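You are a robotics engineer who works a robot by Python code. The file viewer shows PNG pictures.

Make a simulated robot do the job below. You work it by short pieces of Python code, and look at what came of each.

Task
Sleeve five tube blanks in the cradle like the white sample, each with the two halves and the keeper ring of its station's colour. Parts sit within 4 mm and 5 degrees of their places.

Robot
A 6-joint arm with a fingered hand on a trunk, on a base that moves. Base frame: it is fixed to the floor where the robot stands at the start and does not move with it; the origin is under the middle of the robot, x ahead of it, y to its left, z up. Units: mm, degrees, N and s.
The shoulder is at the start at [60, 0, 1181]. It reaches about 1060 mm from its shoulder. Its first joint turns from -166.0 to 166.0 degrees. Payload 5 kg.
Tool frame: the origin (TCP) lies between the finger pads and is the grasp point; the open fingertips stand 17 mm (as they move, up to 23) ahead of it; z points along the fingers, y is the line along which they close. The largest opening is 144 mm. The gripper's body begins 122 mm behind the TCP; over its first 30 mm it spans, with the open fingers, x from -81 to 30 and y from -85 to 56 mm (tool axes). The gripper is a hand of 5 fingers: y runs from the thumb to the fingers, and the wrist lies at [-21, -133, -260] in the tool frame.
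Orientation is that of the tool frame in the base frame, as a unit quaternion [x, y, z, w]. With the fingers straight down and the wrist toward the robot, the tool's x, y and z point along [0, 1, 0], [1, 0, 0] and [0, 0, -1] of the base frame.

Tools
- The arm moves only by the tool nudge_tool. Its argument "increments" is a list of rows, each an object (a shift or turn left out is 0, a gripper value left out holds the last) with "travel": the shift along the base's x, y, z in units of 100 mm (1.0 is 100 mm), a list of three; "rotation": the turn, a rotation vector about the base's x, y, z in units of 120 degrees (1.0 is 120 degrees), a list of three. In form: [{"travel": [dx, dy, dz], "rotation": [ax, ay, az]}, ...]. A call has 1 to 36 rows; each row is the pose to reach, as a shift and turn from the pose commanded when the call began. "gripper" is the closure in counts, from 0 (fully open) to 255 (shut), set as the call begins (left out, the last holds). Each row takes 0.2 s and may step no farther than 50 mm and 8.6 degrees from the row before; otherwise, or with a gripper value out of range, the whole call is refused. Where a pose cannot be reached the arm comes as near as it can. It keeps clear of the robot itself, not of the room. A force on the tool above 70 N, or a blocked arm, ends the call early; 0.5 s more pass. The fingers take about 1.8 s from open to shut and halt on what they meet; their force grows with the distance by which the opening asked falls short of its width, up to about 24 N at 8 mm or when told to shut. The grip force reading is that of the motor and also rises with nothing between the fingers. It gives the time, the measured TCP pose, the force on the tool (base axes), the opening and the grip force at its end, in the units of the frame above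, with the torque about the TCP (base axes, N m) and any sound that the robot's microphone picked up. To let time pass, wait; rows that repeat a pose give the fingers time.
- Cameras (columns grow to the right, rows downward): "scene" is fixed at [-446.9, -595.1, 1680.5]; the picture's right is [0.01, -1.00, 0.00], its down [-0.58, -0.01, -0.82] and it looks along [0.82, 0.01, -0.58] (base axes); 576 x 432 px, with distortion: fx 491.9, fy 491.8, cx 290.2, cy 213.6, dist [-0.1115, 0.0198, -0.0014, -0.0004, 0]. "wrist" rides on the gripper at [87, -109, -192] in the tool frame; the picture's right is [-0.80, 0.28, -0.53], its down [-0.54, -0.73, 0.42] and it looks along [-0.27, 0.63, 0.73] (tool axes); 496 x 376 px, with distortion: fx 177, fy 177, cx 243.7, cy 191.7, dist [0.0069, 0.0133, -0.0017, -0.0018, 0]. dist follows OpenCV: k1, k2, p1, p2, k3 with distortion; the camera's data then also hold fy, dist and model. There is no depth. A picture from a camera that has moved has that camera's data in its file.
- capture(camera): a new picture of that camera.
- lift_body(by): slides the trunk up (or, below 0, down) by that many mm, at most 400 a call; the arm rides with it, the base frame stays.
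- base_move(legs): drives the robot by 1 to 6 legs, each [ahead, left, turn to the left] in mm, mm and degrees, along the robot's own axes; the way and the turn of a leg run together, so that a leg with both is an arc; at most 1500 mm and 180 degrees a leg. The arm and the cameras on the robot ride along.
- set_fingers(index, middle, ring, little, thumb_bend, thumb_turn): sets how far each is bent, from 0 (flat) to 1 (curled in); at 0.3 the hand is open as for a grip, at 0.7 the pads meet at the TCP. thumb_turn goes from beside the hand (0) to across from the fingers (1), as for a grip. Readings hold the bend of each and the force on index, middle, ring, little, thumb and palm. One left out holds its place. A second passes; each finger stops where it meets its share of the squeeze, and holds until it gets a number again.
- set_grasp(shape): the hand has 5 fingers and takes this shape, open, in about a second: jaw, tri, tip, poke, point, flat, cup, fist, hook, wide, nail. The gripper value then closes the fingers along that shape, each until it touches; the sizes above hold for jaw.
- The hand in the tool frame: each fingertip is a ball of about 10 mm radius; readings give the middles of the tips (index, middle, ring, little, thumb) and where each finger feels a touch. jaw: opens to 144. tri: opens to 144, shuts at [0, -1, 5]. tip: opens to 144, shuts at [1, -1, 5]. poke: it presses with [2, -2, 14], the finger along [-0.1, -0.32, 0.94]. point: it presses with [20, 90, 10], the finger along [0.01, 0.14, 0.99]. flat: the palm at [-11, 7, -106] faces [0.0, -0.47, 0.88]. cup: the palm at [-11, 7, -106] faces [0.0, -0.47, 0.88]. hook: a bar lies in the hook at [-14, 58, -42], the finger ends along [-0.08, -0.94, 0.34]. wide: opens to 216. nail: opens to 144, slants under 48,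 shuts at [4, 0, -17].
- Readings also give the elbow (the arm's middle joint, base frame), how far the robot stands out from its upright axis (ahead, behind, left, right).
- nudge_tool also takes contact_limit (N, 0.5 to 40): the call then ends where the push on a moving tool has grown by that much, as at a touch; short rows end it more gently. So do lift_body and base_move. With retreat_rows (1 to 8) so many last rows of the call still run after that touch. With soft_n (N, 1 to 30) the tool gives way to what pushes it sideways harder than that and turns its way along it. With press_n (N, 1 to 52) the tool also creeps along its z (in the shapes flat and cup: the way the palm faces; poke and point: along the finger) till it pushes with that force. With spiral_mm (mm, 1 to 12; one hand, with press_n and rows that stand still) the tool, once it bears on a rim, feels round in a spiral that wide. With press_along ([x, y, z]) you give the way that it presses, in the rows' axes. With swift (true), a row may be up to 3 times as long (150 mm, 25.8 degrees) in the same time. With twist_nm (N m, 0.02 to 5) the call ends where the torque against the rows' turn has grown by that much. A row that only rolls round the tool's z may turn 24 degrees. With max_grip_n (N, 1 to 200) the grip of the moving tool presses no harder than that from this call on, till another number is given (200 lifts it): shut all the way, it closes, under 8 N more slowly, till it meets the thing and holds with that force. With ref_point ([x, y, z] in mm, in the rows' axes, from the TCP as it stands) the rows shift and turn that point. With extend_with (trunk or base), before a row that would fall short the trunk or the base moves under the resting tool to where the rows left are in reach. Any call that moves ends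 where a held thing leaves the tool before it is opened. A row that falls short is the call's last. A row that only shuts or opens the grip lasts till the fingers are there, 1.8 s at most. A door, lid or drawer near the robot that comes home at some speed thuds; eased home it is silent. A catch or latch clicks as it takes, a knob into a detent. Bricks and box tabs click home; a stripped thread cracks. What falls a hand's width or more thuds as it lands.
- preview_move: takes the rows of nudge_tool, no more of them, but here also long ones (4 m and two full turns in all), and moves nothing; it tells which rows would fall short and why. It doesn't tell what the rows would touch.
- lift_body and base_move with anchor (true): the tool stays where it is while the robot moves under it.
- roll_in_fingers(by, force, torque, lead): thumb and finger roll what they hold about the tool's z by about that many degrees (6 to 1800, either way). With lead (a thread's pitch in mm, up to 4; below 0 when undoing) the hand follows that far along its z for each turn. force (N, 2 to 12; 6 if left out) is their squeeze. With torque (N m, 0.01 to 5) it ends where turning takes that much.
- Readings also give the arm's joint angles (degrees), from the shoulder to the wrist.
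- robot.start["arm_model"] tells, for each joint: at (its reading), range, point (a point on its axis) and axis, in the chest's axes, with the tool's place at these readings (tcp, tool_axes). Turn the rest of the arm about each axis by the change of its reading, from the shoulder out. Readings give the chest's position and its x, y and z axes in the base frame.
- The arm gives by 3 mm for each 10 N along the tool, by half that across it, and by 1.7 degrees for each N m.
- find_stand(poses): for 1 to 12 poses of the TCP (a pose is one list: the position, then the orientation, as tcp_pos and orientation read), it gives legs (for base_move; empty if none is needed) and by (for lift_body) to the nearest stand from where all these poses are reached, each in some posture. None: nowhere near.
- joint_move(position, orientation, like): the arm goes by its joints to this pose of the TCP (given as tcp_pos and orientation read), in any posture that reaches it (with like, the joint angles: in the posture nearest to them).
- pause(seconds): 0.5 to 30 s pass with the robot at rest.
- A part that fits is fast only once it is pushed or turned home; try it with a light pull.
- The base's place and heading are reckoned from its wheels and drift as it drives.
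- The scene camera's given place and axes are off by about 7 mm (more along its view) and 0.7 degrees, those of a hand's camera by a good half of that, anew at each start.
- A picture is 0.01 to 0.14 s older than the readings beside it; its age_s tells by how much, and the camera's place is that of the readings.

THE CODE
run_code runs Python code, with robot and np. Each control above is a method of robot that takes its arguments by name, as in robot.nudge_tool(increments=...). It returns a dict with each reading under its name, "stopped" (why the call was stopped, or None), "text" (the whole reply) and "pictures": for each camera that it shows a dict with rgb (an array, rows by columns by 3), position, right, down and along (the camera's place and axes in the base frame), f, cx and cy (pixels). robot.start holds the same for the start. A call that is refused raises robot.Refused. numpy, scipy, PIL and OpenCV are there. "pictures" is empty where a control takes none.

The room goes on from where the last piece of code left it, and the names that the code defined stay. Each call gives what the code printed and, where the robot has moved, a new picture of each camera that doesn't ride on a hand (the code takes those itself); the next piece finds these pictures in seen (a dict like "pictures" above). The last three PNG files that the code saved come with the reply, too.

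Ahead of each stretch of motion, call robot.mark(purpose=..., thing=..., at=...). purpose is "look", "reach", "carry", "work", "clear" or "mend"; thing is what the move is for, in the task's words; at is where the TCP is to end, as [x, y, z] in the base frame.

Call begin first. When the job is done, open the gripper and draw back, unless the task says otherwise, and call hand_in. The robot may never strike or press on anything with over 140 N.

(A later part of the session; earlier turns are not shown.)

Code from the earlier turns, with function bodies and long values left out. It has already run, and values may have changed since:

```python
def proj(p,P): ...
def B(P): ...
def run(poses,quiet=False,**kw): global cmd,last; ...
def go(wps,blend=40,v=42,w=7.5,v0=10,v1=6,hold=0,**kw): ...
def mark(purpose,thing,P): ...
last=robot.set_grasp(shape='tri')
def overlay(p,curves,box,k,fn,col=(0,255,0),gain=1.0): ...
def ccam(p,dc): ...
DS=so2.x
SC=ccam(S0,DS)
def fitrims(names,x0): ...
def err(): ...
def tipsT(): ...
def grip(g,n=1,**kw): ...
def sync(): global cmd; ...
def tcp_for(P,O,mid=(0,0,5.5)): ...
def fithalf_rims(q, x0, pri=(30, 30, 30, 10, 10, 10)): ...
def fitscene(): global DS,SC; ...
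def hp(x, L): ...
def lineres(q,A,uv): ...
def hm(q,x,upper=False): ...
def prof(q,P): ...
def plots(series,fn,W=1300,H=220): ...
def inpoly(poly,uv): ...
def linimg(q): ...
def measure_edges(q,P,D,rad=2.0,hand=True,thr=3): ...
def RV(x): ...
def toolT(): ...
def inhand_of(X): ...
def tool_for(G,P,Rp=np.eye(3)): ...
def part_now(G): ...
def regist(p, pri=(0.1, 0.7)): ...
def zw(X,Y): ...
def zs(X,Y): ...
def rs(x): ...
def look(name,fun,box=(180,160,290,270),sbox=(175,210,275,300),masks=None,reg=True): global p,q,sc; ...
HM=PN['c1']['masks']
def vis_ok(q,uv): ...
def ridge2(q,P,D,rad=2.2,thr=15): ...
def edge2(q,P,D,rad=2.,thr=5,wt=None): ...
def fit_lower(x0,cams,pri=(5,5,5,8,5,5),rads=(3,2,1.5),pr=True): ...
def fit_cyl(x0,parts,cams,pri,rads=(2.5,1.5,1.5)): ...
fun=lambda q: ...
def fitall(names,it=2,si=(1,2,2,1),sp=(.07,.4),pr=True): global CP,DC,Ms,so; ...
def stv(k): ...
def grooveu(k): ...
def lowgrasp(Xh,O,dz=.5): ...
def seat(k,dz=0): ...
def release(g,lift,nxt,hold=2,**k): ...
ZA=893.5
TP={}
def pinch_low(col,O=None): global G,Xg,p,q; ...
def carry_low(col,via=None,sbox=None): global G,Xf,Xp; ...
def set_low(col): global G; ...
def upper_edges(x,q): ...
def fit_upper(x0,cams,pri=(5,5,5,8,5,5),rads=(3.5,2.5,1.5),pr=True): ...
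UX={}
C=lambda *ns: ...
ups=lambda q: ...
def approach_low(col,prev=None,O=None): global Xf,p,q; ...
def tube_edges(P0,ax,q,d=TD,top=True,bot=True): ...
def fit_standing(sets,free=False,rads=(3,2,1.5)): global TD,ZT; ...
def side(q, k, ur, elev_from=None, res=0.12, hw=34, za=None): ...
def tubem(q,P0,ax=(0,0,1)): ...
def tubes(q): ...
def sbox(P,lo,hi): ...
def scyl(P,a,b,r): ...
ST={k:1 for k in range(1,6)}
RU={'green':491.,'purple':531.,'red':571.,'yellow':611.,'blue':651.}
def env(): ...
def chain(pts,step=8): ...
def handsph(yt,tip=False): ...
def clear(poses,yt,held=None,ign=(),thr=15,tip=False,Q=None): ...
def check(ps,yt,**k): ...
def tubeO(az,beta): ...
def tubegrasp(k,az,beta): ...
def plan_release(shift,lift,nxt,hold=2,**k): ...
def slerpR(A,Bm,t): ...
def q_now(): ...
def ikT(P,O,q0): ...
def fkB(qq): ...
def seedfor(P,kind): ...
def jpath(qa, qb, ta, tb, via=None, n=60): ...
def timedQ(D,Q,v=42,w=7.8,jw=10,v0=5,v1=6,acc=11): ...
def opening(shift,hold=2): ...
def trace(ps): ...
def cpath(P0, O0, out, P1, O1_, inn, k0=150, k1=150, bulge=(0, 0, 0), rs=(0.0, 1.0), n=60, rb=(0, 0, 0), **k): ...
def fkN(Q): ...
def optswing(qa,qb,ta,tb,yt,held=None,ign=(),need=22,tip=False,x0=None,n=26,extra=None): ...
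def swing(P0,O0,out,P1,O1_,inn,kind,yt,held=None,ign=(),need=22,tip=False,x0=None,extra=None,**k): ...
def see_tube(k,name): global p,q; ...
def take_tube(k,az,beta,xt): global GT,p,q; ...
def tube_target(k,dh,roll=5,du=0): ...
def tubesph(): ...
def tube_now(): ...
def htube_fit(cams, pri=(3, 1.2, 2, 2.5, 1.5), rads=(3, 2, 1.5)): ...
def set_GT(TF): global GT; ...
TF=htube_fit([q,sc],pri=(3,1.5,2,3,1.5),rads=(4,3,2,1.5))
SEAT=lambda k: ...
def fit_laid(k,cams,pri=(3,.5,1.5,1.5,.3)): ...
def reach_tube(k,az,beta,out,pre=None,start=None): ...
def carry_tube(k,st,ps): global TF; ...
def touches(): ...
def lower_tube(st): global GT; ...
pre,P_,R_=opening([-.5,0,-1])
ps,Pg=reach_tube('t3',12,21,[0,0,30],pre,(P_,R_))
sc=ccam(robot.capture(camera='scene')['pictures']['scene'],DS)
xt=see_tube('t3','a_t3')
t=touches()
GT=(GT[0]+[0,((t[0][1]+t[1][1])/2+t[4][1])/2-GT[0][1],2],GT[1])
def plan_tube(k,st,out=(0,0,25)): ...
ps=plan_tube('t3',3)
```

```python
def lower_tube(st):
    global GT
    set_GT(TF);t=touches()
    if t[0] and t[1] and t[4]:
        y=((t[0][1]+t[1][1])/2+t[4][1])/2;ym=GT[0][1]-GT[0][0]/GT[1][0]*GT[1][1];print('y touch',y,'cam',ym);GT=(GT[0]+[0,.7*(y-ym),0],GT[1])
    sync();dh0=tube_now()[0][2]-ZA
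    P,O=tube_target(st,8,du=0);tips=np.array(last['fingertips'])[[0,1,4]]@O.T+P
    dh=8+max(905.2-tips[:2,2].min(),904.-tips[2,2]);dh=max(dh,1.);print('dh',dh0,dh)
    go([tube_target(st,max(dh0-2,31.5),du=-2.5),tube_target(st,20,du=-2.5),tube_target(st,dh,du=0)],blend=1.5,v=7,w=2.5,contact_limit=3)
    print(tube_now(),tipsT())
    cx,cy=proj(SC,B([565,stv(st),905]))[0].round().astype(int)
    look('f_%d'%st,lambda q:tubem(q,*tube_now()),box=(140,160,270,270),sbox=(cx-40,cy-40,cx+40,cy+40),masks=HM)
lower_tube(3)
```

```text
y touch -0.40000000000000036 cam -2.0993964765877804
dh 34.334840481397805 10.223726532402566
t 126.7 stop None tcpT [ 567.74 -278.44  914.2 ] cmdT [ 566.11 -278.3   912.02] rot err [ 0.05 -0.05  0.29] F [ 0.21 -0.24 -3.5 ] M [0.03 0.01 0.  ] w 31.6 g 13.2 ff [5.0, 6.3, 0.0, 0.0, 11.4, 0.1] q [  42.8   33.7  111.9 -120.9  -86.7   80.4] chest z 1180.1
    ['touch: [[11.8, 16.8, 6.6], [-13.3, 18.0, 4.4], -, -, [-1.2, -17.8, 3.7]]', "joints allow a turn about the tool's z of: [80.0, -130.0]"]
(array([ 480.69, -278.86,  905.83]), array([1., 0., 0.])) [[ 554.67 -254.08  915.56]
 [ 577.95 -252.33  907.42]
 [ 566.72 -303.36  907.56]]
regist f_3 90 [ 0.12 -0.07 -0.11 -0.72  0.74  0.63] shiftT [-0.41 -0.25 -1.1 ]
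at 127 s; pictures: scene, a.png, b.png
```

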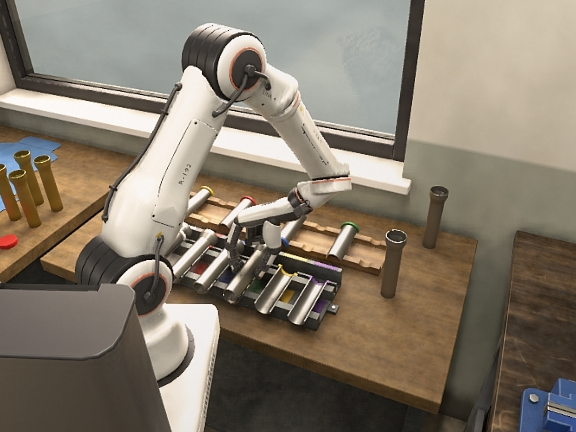

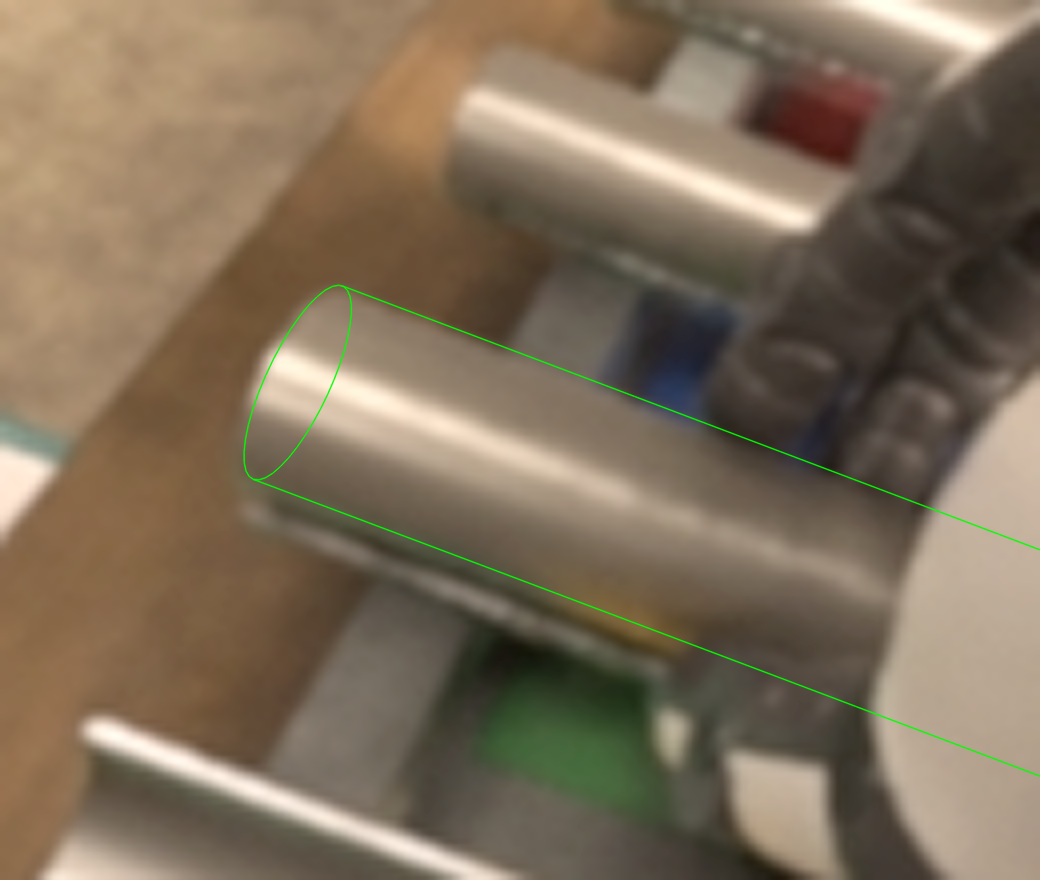

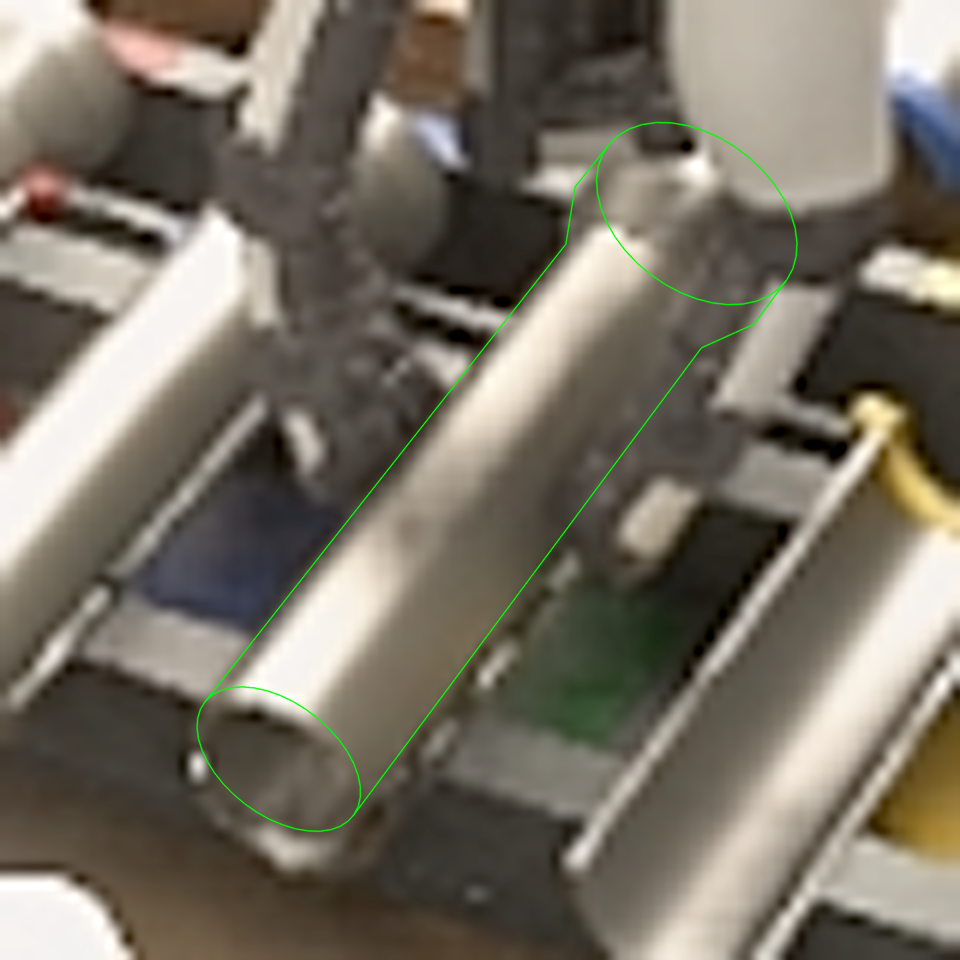

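```python
import inspect
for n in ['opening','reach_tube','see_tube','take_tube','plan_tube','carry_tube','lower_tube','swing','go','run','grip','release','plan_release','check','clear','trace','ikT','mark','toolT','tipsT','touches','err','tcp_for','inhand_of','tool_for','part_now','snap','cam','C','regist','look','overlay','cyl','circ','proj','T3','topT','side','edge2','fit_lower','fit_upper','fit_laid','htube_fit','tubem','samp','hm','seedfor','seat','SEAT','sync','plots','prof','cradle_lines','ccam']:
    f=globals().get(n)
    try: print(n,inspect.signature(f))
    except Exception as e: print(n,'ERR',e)
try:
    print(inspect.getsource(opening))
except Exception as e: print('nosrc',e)
print(toolT()); print(ST,TP,UX,RU)
```

```text
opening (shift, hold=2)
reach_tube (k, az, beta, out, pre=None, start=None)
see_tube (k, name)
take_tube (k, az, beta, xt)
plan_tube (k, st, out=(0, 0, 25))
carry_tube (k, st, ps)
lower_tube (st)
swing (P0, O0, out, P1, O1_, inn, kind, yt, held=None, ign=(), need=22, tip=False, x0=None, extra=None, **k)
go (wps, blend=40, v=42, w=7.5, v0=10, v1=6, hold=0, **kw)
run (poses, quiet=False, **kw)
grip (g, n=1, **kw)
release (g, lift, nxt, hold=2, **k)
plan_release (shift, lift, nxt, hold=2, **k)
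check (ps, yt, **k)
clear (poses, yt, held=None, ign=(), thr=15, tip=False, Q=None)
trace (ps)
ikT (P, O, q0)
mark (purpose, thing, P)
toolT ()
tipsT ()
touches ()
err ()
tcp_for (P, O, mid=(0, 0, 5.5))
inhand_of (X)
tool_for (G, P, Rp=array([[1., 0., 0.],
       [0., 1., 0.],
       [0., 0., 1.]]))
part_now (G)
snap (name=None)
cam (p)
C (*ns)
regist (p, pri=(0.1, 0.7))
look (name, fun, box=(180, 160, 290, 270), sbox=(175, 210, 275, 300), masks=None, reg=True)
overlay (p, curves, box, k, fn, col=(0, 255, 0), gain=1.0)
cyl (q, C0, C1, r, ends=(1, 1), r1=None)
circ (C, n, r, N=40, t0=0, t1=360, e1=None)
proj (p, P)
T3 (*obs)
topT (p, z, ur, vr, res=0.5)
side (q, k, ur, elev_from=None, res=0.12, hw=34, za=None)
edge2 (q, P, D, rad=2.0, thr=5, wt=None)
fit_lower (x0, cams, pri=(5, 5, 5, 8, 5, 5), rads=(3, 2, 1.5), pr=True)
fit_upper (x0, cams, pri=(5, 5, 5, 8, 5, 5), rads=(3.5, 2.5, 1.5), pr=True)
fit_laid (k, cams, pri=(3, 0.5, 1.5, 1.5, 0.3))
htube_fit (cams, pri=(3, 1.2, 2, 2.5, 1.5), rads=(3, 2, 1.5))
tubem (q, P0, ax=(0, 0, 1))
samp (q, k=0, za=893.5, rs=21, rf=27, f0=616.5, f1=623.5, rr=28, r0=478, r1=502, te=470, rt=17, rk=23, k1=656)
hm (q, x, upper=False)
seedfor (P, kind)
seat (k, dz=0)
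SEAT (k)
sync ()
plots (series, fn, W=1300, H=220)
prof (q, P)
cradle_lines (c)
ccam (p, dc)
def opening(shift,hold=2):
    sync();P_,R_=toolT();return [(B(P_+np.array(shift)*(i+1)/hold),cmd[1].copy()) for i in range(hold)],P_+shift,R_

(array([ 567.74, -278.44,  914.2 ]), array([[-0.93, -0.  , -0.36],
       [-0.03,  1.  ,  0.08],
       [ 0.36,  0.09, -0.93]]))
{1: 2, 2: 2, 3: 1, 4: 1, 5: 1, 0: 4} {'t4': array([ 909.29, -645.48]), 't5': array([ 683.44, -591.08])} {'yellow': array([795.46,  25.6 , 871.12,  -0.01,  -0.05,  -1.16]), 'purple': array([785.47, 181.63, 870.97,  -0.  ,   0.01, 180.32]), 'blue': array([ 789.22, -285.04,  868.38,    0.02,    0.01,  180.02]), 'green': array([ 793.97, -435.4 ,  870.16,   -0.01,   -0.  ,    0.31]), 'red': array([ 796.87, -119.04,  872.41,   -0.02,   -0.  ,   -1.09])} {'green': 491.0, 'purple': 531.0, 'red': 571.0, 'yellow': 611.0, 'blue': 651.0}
at 127 s; pictures: none, as the robot has not moved
```

```python
ST[3]=2
pre,P_,R_=opening([0,0,-1])
ps,Pg=reach_tube('t5',-15,12,[0,0,30],pre,(P_,R_))
print(len(ps),Pg)
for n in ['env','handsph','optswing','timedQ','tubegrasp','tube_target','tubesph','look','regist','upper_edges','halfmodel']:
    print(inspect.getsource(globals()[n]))
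```

```text
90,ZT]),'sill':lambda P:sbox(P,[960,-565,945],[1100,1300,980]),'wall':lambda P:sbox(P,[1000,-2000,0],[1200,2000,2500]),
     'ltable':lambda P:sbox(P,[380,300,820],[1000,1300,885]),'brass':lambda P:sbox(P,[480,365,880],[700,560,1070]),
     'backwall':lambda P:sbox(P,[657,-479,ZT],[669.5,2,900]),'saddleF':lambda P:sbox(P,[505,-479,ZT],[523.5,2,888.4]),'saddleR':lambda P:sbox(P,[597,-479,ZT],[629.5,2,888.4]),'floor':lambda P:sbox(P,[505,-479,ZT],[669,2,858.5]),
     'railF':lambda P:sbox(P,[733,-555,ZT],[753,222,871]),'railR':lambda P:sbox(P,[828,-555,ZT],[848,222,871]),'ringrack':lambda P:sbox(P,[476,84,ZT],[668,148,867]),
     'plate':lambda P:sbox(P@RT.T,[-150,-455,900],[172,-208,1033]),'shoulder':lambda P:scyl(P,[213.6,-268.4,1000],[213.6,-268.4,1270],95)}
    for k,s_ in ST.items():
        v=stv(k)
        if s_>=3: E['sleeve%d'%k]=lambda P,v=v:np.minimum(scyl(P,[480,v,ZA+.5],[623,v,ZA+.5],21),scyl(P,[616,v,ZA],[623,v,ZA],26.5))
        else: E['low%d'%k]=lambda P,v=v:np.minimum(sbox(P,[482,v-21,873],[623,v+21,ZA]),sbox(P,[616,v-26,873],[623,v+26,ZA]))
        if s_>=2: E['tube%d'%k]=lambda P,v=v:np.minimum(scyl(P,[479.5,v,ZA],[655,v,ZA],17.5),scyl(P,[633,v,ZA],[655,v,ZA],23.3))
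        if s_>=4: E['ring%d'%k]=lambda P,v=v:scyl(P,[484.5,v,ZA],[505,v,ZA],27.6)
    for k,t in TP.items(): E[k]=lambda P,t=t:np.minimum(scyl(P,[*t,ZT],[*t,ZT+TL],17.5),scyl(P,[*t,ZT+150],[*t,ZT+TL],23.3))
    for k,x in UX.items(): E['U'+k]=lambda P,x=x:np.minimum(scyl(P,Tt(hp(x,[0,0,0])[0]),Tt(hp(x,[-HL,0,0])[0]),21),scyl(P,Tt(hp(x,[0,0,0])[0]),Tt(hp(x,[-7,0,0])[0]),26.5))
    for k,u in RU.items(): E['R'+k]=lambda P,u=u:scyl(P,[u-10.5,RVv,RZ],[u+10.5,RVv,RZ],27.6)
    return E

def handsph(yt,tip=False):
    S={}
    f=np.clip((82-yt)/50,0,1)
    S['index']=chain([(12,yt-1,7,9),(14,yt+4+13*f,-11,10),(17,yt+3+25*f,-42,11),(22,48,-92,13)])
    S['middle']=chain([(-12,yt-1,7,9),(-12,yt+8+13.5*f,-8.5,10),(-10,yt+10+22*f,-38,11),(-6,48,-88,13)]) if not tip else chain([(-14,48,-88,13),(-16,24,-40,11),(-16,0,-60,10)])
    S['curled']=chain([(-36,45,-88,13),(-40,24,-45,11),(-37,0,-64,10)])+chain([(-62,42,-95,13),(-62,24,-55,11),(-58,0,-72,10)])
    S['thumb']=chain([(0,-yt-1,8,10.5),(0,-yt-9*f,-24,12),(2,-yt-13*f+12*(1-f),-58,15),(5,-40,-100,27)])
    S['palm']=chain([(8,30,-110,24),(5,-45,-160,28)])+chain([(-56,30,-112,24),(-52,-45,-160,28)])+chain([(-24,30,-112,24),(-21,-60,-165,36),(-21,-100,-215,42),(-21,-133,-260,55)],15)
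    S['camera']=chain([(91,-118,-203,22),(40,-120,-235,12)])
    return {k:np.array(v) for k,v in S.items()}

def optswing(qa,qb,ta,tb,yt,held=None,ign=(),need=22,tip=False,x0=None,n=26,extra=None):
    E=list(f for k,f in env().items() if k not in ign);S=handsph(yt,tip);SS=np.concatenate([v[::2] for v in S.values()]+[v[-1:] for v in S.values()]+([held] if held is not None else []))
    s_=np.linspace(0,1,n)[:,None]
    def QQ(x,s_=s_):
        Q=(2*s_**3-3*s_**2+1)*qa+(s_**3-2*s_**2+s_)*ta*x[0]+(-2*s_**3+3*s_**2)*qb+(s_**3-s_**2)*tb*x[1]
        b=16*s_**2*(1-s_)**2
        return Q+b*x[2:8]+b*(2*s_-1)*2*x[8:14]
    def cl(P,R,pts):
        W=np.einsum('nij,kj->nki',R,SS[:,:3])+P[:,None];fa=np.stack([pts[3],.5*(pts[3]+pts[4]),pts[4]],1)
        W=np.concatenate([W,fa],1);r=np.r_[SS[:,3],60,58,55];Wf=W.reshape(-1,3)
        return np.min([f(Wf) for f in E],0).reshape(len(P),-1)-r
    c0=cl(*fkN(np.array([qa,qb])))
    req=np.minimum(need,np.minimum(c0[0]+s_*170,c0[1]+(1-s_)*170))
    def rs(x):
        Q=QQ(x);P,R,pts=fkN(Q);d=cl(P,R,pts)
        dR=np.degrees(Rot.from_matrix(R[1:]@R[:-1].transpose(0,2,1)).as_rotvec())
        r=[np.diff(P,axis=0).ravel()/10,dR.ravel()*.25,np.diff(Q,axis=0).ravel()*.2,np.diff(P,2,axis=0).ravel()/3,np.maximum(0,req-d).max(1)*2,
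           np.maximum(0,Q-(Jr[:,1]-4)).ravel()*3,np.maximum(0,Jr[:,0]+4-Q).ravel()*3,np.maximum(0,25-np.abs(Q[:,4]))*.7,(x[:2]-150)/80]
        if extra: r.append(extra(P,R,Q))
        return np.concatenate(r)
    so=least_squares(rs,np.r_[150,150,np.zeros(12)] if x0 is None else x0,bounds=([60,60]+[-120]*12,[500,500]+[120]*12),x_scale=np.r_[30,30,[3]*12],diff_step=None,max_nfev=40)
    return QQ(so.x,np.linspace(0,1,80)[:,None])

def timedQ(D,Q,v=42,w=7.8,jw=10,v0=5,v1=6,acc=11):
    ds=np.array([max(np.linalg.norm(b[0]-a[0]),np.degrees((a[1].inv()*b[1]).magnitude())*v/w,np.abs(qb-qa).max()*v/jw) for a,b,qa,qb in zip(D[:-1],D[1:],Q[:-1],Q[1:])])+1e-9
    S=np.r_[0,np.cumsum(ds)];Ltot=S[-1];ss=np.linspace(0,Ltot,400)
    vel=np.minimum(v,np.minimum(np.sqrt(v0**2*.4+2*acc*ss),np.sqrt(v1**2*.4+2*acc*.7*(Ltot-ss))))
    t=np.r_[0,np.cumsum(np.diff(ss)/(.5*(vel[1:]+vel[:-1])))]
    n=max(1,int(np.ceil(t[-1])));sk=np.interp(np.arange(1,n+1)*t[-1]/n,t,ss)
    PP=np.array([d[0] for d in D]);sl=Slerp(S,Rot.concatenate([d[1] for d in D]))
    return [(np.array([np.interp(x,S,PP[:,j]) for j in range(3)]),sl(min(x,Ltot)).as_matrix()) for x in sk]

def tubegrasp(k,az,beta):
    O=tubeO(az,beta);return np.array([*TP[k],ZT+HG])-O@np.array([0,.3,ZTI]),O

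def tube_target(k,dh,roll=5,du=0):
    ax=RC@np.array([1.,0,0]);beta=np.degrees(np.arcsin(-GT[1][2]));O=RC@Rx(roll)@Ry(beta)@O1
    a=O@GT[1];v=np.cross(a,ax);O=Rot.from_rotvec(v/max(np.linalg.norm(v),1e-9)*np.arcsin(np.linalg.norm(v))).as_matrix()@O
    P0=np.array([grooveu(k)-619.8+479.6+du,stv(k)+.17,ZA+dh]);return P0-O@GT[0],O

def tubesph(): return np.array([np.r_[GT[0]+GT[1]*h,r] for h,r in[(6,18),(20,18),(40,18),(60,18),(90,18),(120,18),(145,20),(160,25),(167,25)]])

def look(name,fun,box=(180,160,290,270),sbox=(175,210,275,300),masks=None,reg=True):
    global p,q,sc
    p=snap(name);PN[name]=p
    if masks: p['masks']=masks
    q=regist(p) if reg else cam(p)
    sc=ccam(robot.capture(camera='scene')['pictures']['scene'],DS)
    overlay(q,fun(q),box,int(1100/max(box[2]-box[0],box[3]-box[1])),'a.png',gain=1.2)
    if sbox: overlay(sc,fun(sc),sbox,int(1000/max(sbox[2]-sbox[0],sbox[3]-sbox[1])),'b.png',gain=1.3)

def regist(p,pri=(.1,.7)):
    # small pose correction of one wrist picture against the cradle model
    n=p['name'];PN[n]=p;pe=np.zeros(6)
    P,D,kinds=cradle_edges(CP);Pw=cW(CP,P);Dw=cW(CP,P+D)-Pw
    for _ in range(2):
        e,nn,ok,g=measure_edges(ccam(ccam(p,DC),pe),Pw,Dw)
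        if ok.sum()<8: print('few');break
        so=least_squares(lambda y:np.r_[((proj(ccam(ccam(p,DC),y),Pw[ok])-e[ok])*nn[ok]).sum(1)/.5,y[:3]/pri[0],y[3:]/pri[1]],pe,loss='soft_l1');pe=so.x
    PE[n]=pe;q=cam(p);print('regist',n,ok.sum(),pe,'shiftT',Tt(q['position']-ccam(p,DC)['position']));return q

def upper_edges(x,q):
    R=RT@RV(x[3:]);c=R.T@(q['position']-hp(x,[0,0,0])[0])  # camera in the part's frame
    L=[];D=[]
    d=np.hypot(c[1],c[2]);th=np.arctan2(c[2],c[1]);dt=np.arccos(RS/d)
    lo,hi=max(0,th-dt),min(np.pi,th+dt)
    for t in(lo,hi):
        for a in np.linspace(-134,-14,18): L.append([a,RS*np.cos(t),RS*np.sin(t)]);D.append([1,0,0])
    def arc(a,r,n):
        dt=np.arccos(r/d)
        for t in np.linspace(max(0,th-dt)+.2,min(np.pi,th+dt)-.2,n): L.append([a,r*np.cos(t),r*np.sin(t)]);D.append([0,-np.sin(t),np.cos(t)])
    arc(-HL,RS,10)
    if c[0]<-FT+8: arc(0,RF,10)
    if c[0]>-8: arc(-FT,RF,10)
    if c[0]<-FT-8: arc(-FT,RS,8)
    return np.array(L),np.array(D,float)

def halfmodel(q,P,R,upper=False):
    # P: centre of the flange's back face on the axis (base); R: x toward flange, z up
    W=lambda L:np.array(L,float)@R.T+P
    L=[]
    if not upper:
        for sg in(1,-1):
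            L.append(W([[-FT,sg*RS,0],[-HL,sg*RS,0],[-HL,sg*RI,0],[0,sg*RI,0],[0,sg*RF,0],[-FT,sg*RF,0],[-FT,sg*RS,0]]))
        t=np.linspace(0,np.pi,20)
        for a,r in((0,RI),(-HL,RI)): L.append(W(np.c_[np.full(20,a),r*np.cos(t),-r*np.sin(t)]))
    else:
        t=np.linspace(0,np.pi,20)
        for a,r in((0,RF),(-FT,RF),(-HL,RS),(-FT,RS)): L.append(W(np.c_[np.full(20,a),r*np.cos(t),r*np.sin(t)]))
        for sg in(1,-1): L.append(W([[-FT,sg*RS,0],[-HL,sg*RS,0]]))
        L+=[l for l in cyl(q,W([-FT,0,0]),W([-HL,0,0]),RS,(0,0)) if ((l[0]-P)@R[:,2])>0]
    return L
at 127 s; pictures: none, as the robot has not moved
```

```python
check(ps,36,thr=20);trace(ps);print(len(ps),Pg)
```

```text
rows 21 ok True min [  43.   24.  112. -121.  -98.  -40.] max [ 95.  43. 127. -65. -87.  84.] maxstep [5. 3. 2. 5. 2. 9.]
   {('index', 'low3'): (15.9, 1), ('index', 'tube3'): (14.1, 1), ('middle', 'saddleR'): (17.8, 1), ('middle', 'low2'): (14.7, 1), ('middle', 'tube2'): (9.7, 1), ('middle', 'low3'): (10.1, 1), ('middle', 'tube3'): (11.3, 1), ('thumb', 'low3'): (7.2, 1), ('thumb', 'tube3'): (9.3, 1), ('thumb', 'low4'): (14.0, 1)}
[[568, -278, 914], [568, -278, 913], [568, -278, 922], [568, -278, 941], [569, -290, 949], [572, -308, 951], [575, -328, 951], [579, -350, 952], [582, -373, 953], [586, -397, 953], [589, -421, 953], [593, -444, 953], [597, -466, 953], [601, -487, 952], [605, -507, 951], [608, -526, 951], [609, -543, 951], [610, -557, 951], [612, -567, 951], [620, -574, 949], [627, -576, 948]]
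21 [ 678.64 -590.11  936.44]
at 127 s; pictures: none, as the robot has not moved
```

```python
mark('reach','tube blank',Pg);run(ps,gripper=160)
xt=see_tube('t5','a_t5')
sc=ccam(robot.capture(camera='scene')['pictures']['scene'],DS)
L=fit_laid(3,[sc])
cx,cy=proj(SC,B([565,stv(3),905]))[0].round().astype(int)
overlay(sc,tubem(sc,*L),(cx-60,cy-45,cx+60,cy+45),9,'b.png',gain=1.3)
```

```text
t 133.0 stop None tcpT [ 626.28 -576.93  946.1 ] cmdT [ 626.67 -576.18  947.87] rot err [ 0.07 -0.37  0.02] F [ 0.55 -0.52 -0.3 ] M [-0.02  0.01 -0.01] w 54.2 g 0.0 ff [0.0, 0.0, 0.0, 0.0, 0.1, 0.0] q [ 93.3  43.  124.6 -64.6 -97.8 -40.4] chest z 1181.6
    ["joints allow a turn about the tool's z of: [70.0, -90.0]"]
tube t5 [ 683.44 -591.08] -> [ 683.91 -592.2 ] 27
laid tube 3 delta [-0.19  0.09  0.42 -0.5   0.04] [22]
at 133 s; pictures: scene, a.png, b.png
```

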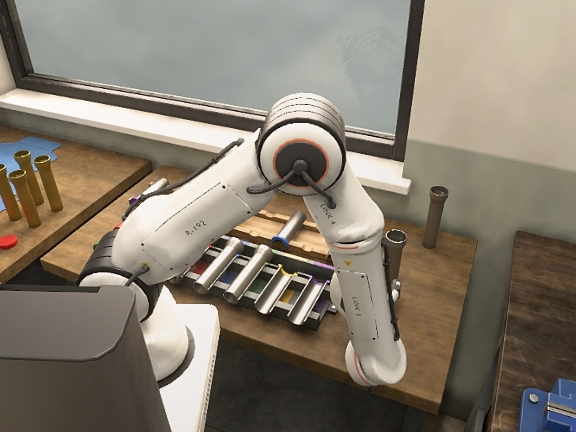

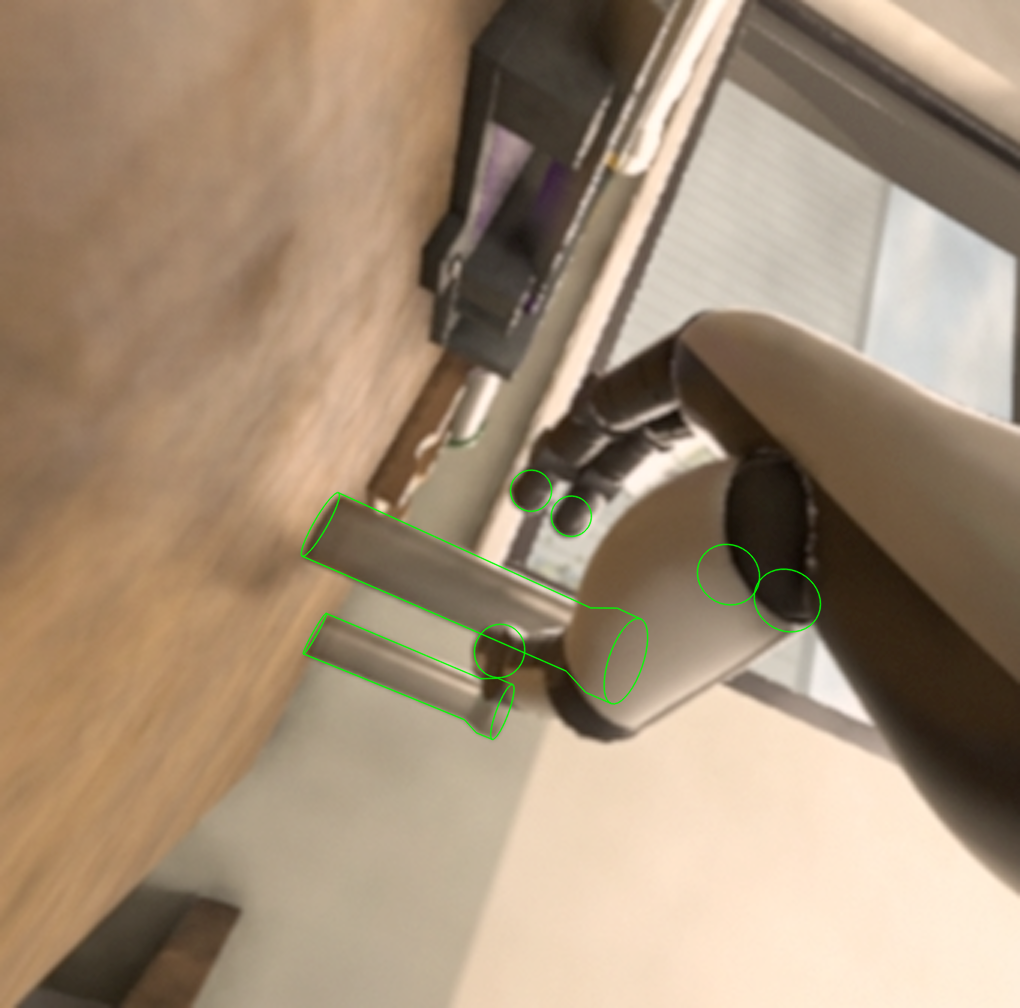

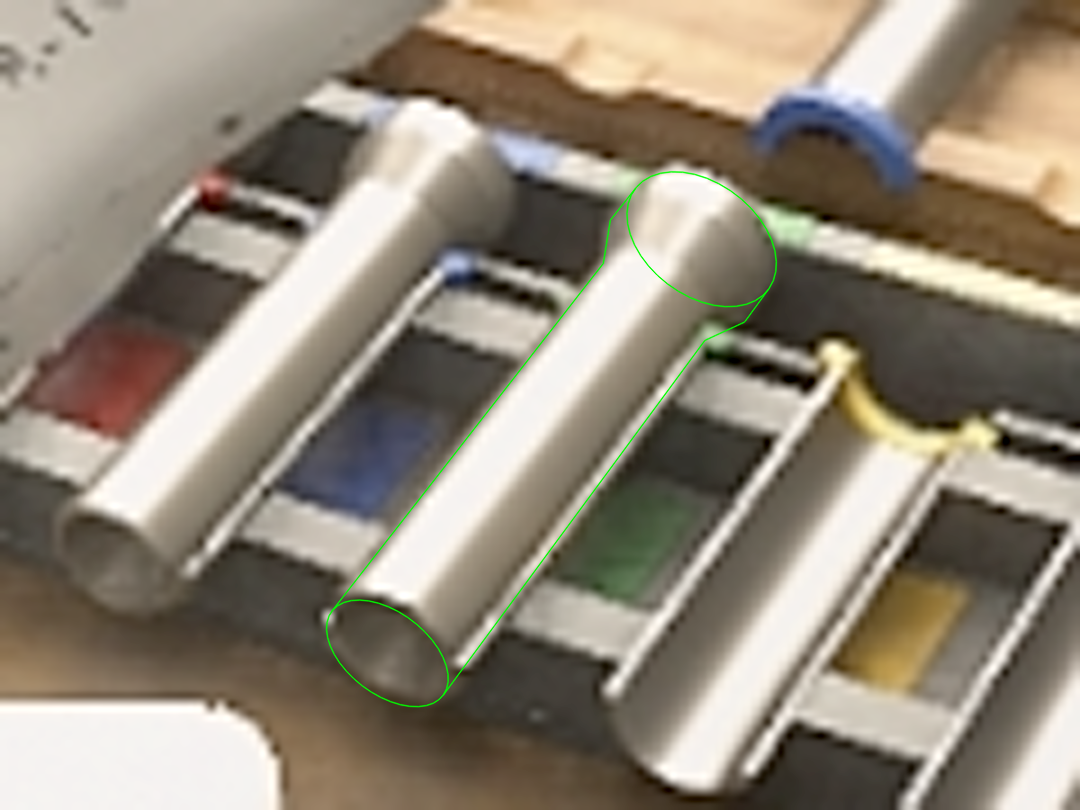

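```python
take_tube('t5',-15,12,xt)
t=touches();print(t)
if t[0] and t[1] and t[4]: GT=(GT[0]+[0,((t[0][1]+t[1][1])/2+t[4][1])/2-GT[0][1],2],GT[1])
print(GT)
ps=plan_tube('t5',5)
```

```text
t 134.5 stop None tcpT [ 679.59 -591.75  936.5 ] cmdT [ 679.11 -591.22  936.44] rot err [-0.05  0.26  0.13] F [ 0.05 -0.63 -0.6 ] M [0.02 0.03 0.  ] w 54.2 g 0.0 ff [0.0, 0.0, 0.0, 0.0, 0.0, 0.0] q [ 87.3  45.9 118.4 -60.6 -95.3 -37.9] chest z 1181.6
    ["joints allow a turn about the tool's z of: [80.0, -80.0]"]
t 136.2 stop None tcpT [ 679.9  -591.72  936.7 ] cmdT [ 679.11 -591.22  936.44] rot err [0.02 0.27 0.04] F [-0.45  0.79 -0.3 ] M [ 0.06 -0.02  0.03] w 32.4 g 7.2 ff [4.0, 2.5, 0.0, 0.1, 5.5, 0.0] q [ 87.2  45.9 118.4 -60.5 -95.4 -37.8] chest z 1181.6
    ['mean force: [0.29, 0.46, 0.19]', 'touch: [[12.8, 19.2, 6.4], [-12.2, 17.6, 4.1], -, -, [0.1, -17.8, 3.5]]', "joints allow a turn about the tool's z of: [80.0, -80.0]"]
[[12.5, 26.2, 5.8], [-12.8, 24.6, 5.6], [-34.5, -10.4, -84.5], [-50.5, -9.5, -92.5], [-0.1, -26.8, 4.0]]
GT (array([85.44,  0.65, 22.66]), array([-0.98, -0.  , -0.21]))
[[12.8, 19.2, 6.4], [-12.2, 17.6, 4.1], None, None, [0.1, -17.8, 3.5]]
(array([85.44,  0.3 , 24.66]), array([-0.98, -0.  , -0.21]))
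rows 19 ok True min [  61.   28.  103. -125.  -98.  -37.] max [ 87.  45. 120. -61. -92.  72.] maxstep [3. 3. 2. 6. 1. 9.]
   {('held', 'table'): (-4.0, 0), ('held', 'backwall'): (7.6, 18), ('held', 'saddleR'): (16.6, 18), ('held', 'low5'): (13.3, 18)}
[[680, -592, 945], [680, -592, 964], [677, -584, 977], [671, -573, 983], [663, -562, 986], [654, -552, 988], [644, -542, 988], [634, -532, 988], [625, -521, 986], [617, -510, 984], [608, -498, 981], [600, -486, 977], [592, -473, 973], [584, -462, 969], [577, -453, 964], [571, -446, 960], [567, -441, 954], [565, -439, 943], [565, -439, 935]]
at 136 s; pictures: scene, b.png
```

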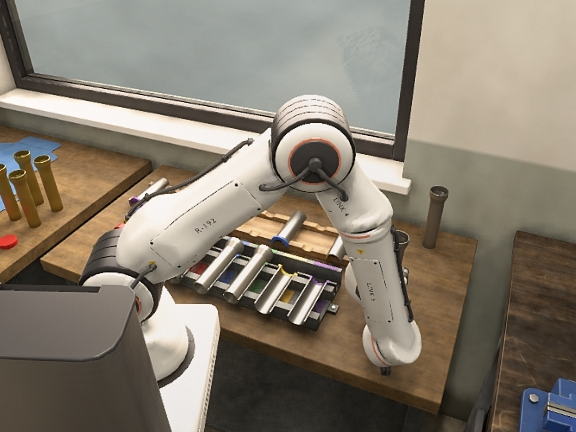

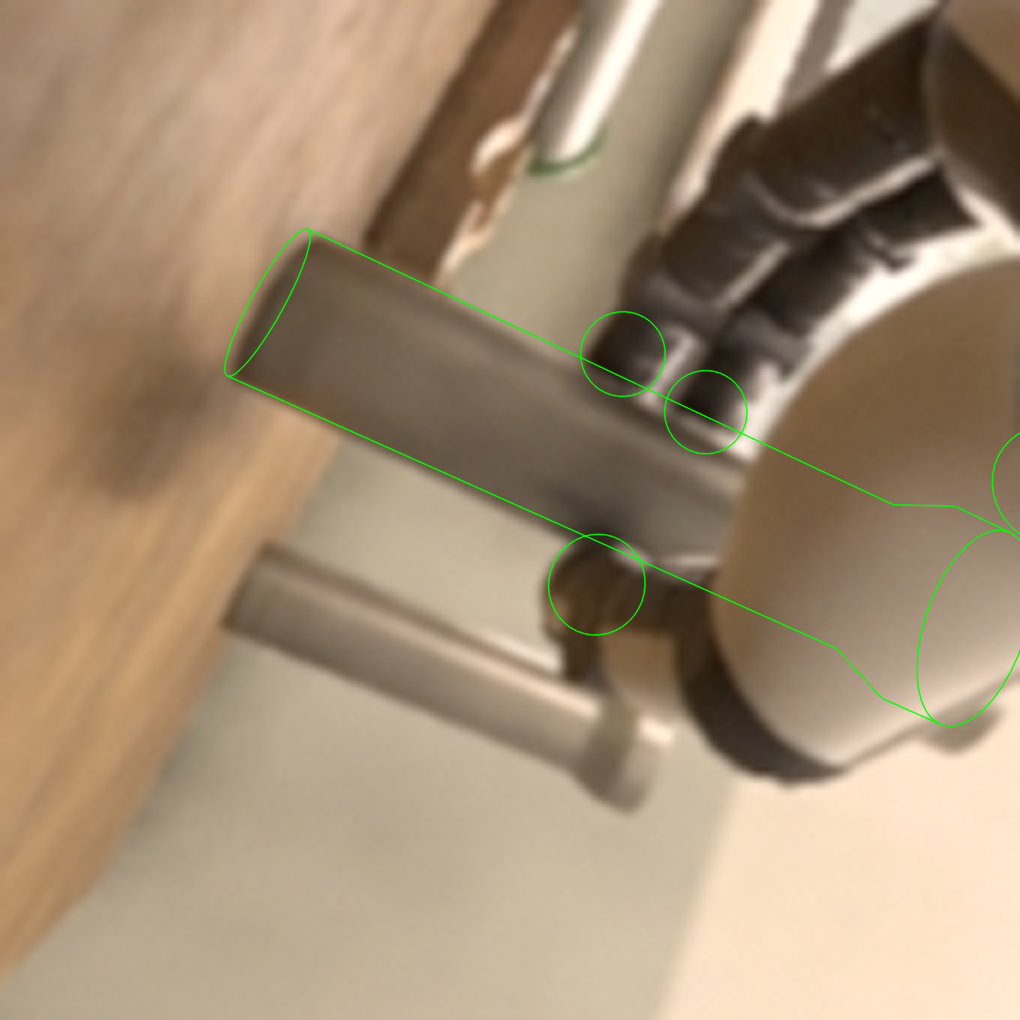

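```python
carry_tube('t5',5,ps)
```

```text
t 140.5 stop None tcpT [ 564.2  -437.08  935.1 ] cmdT [ 564.93 -439.25  935.4 ] rot err [ 0.1  -0.06 -0.15] F [-0.16  0.37 -3.5 ] M [-0.02 -0.03  0.  ] w 30.4 g 13.0 ff [7.0, 4.5, 0.0, 0.0, 11.8, 0.1] q [  60.7   34.2  103.8 -125.2  -95.5   71.7] chest z 1180.2
    ['touch: [[12.1, 16.1, 5.4], [-12.5, 16.5, 5.0], -, -, [0.1, -18.9, 4.1]]', "joints allow a turn about the tool's z of: [100.0, -100.0]"]
regist e_t5 48 [ 0.03 -0.01  0.    0.92 -0.39 -0.04] shiftT [0.64 0.46 0.61]
tube delta [ 1.24 -3.62 -2.13  1.35  0.1 ] sd [0.39 0.72 1.55 1.55 0.71] [17, 30] -> [ 476.75 -439.67  929.03] [ 1.   -0.   -0.02]
at 140 s; pictures: scene, a.png, b.png
```

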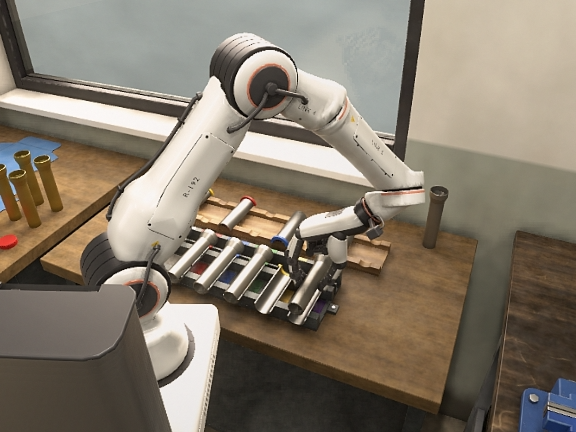

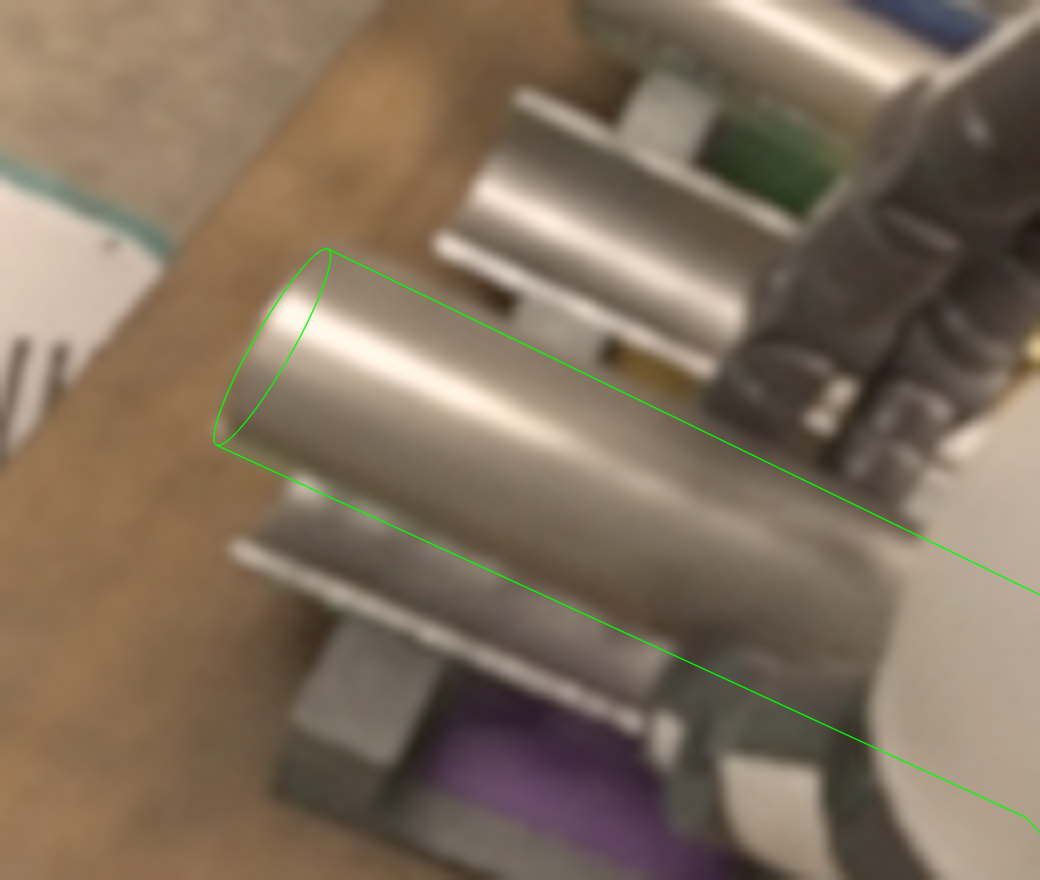

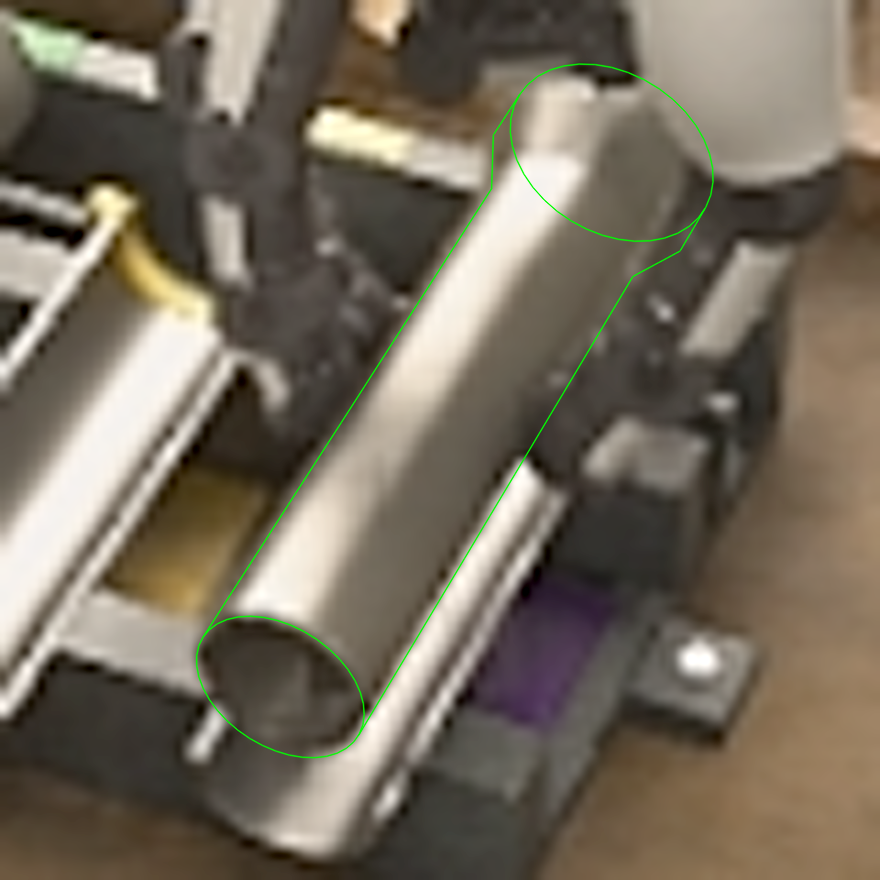

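```python
lower_tube(5)
```

```text
y touch -1.299999999999999 cam -3.561163455421053
dh 35.67361246519101 9.202343729325662
t 141.9 stop None tcpT [ 566.38 -438.1   910.7 ] cmdT [ 565.99 -437.21  910.6 ] rot err [-0.37  0.25  0.09] F [-0.97  1.   -3.1 ] M [0.03 0.03 0.01] w 30.4 g 12.5 ff [7.0, 5.0, 0.0, 0.0, 11.7, 0.1] q [  60.7   36.2  104.3 -126.3  -91.4   68.1] chest z 1180.1
    ['touch: [[12.0, 17.4, 5.7], [-11.9, 16.3, 6.5], -, -, [0.3, -19.4, 4.2]]', "joints allow a turn about the tool's z of: [110.0, -100.0]"]
(array([ 479.06, -439.39,  903.19]), array([ 1., -0., -0.])) [[ 553.84 -413.59  909.03]
 [ 577.11 -412.96  905.09]
 [ 565.7  -464.49  904.61]]
regist f_5 66 [-0.06 -0.11 -0.02  0.1   0.05  0.4 ] shiftT [ 0.17  0.26 -0.28]
at 142 s; pictures: scene, a.png, b.png
```

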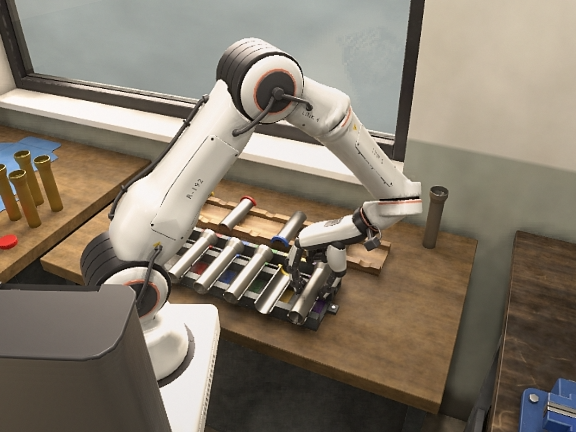

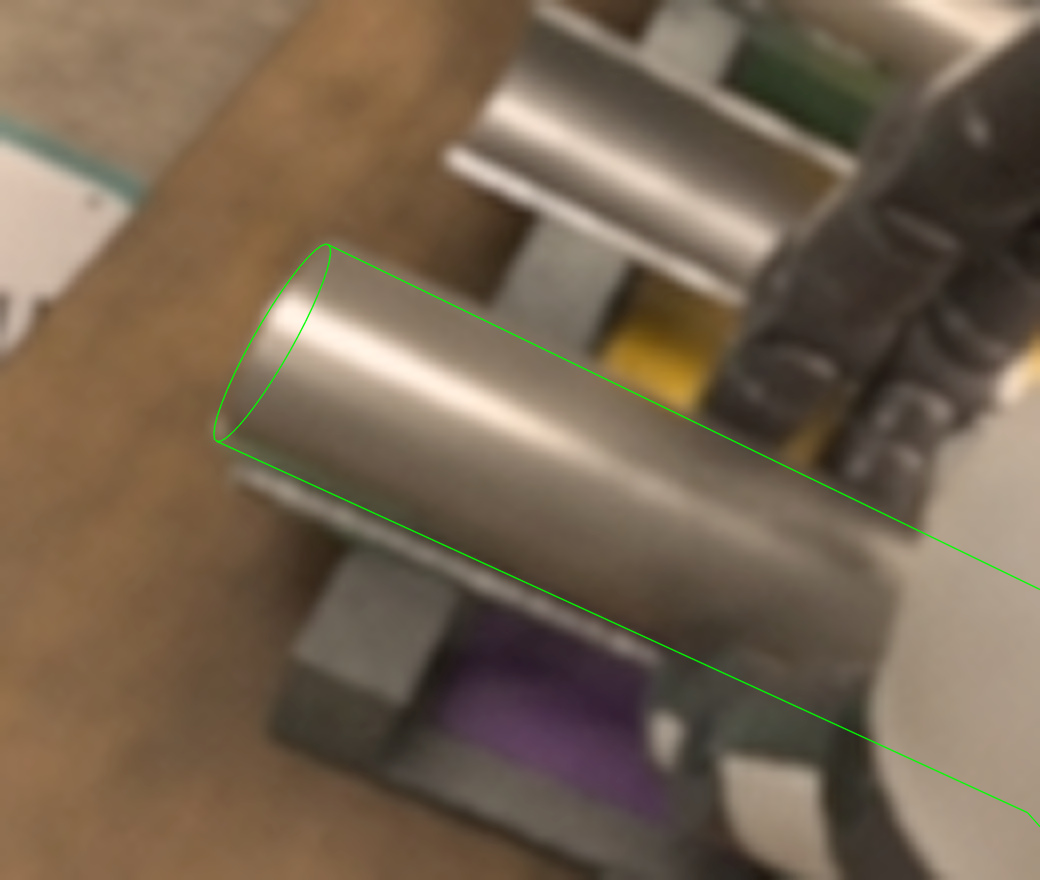

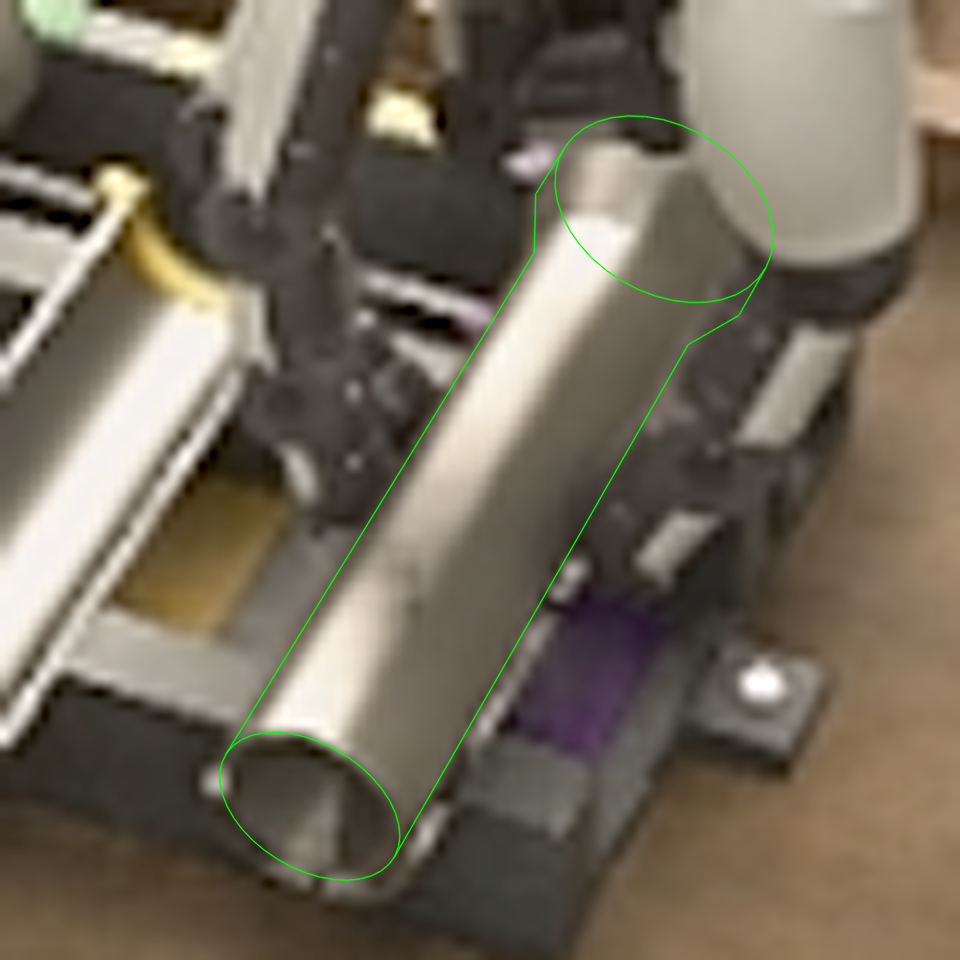

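```python
ST[5]=2
pre,P_,R_=opening([0,0,-1])
ps,Pg=reach_tube('t4',-20,12,[0,0,30],pre,(P_,R_))
print(len(ps),Pg)
```

```text
rows 20 ok True min [  61.   32.   99. -126.  -95.  -32.] max [ 76.  52. 107. -49. -83.  71.] maxstep [2. 3. 2. 8. 2. 9.]
   {('index', 'low4'): (18.4, 1), ('index', 'low5'): (11.6, 1), ('index', 'tube5'): (12.0, 1), ('middle', 'saddleR'): (16.1, 1), ('middle', 'low4'): (13.2, 1), ('middle', 'low5'): (9.0, 1), ('middle', 'tube5'): (10.8, 1), ('thumb', 'low5'): (5.3, 1), ('thumb', 'tube5'): (8.3, 1)}
[[566, -438, 910], [566, -438, 910], [566, -438, 918], [566, -438, 936], [578, -444, 947], [596, -455, 949], [615, -468, 950], [635, -482, 951], [654, -497, 952], [675, -512, 953], [695, -527, 953], [717, -541, 953], [739, -554, 953], [763, -568, 952], [785, -583, 952], [804, -596, 952], [820, -608, 952], [835, -617, 951], [847, -623, 949], [854, -626, 948]]
final {('camera', 'table'): (19.2, 2)}
20 [ 904.59 -644.09  936.44]
at 142 s; pictures: none, as the robot has not moved
```

```python
mark('reach','tube blank',Pg);run(ps,gripper=160)
xt=see_tube('t4','a_t4')
sc=ccam(robot.capture(camera='scene')['pictures']['scene'],DS)
L=fit_laid(5,[sc])
cx,cy=proj(SC,B([565,stv(5),905]))[0].round().astype(int)
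overlay(sc,tubem(sc,*L),(cx-60,cy-45,cx+60,cy+45),9,'b.png',gain=1.3)
```

```text
t 147.4 stop None tcpT [ 854.3  -626.04  948.1 ] cmdT [ 854.03 -625.69  947.87] rot err [ 0.17 -0.2   0.4 ] F [ 0.54  0.01 -0.1 ] M [ 0.02 -0.05  0.  ] w 53.3 g 0.1 ff [0.0, 0.0, 0.1, 0.0, 0.1, 0.1] q [ 71.4  52.7  98.6 -48.9 -83.5 -30.9] chest z 1180.2
    ["joints allow a turn about the tool's z of: [250.0, -80.0]"]
tube t4 [ 909.29 -645.48] -> [ 909.24 -646.6 ] 26
laid tube 5 delta [-0.07 -0.23 -0.82 -0.76  0.08] [23]
at 147 s; pictures: scene, a.png, b.png
```

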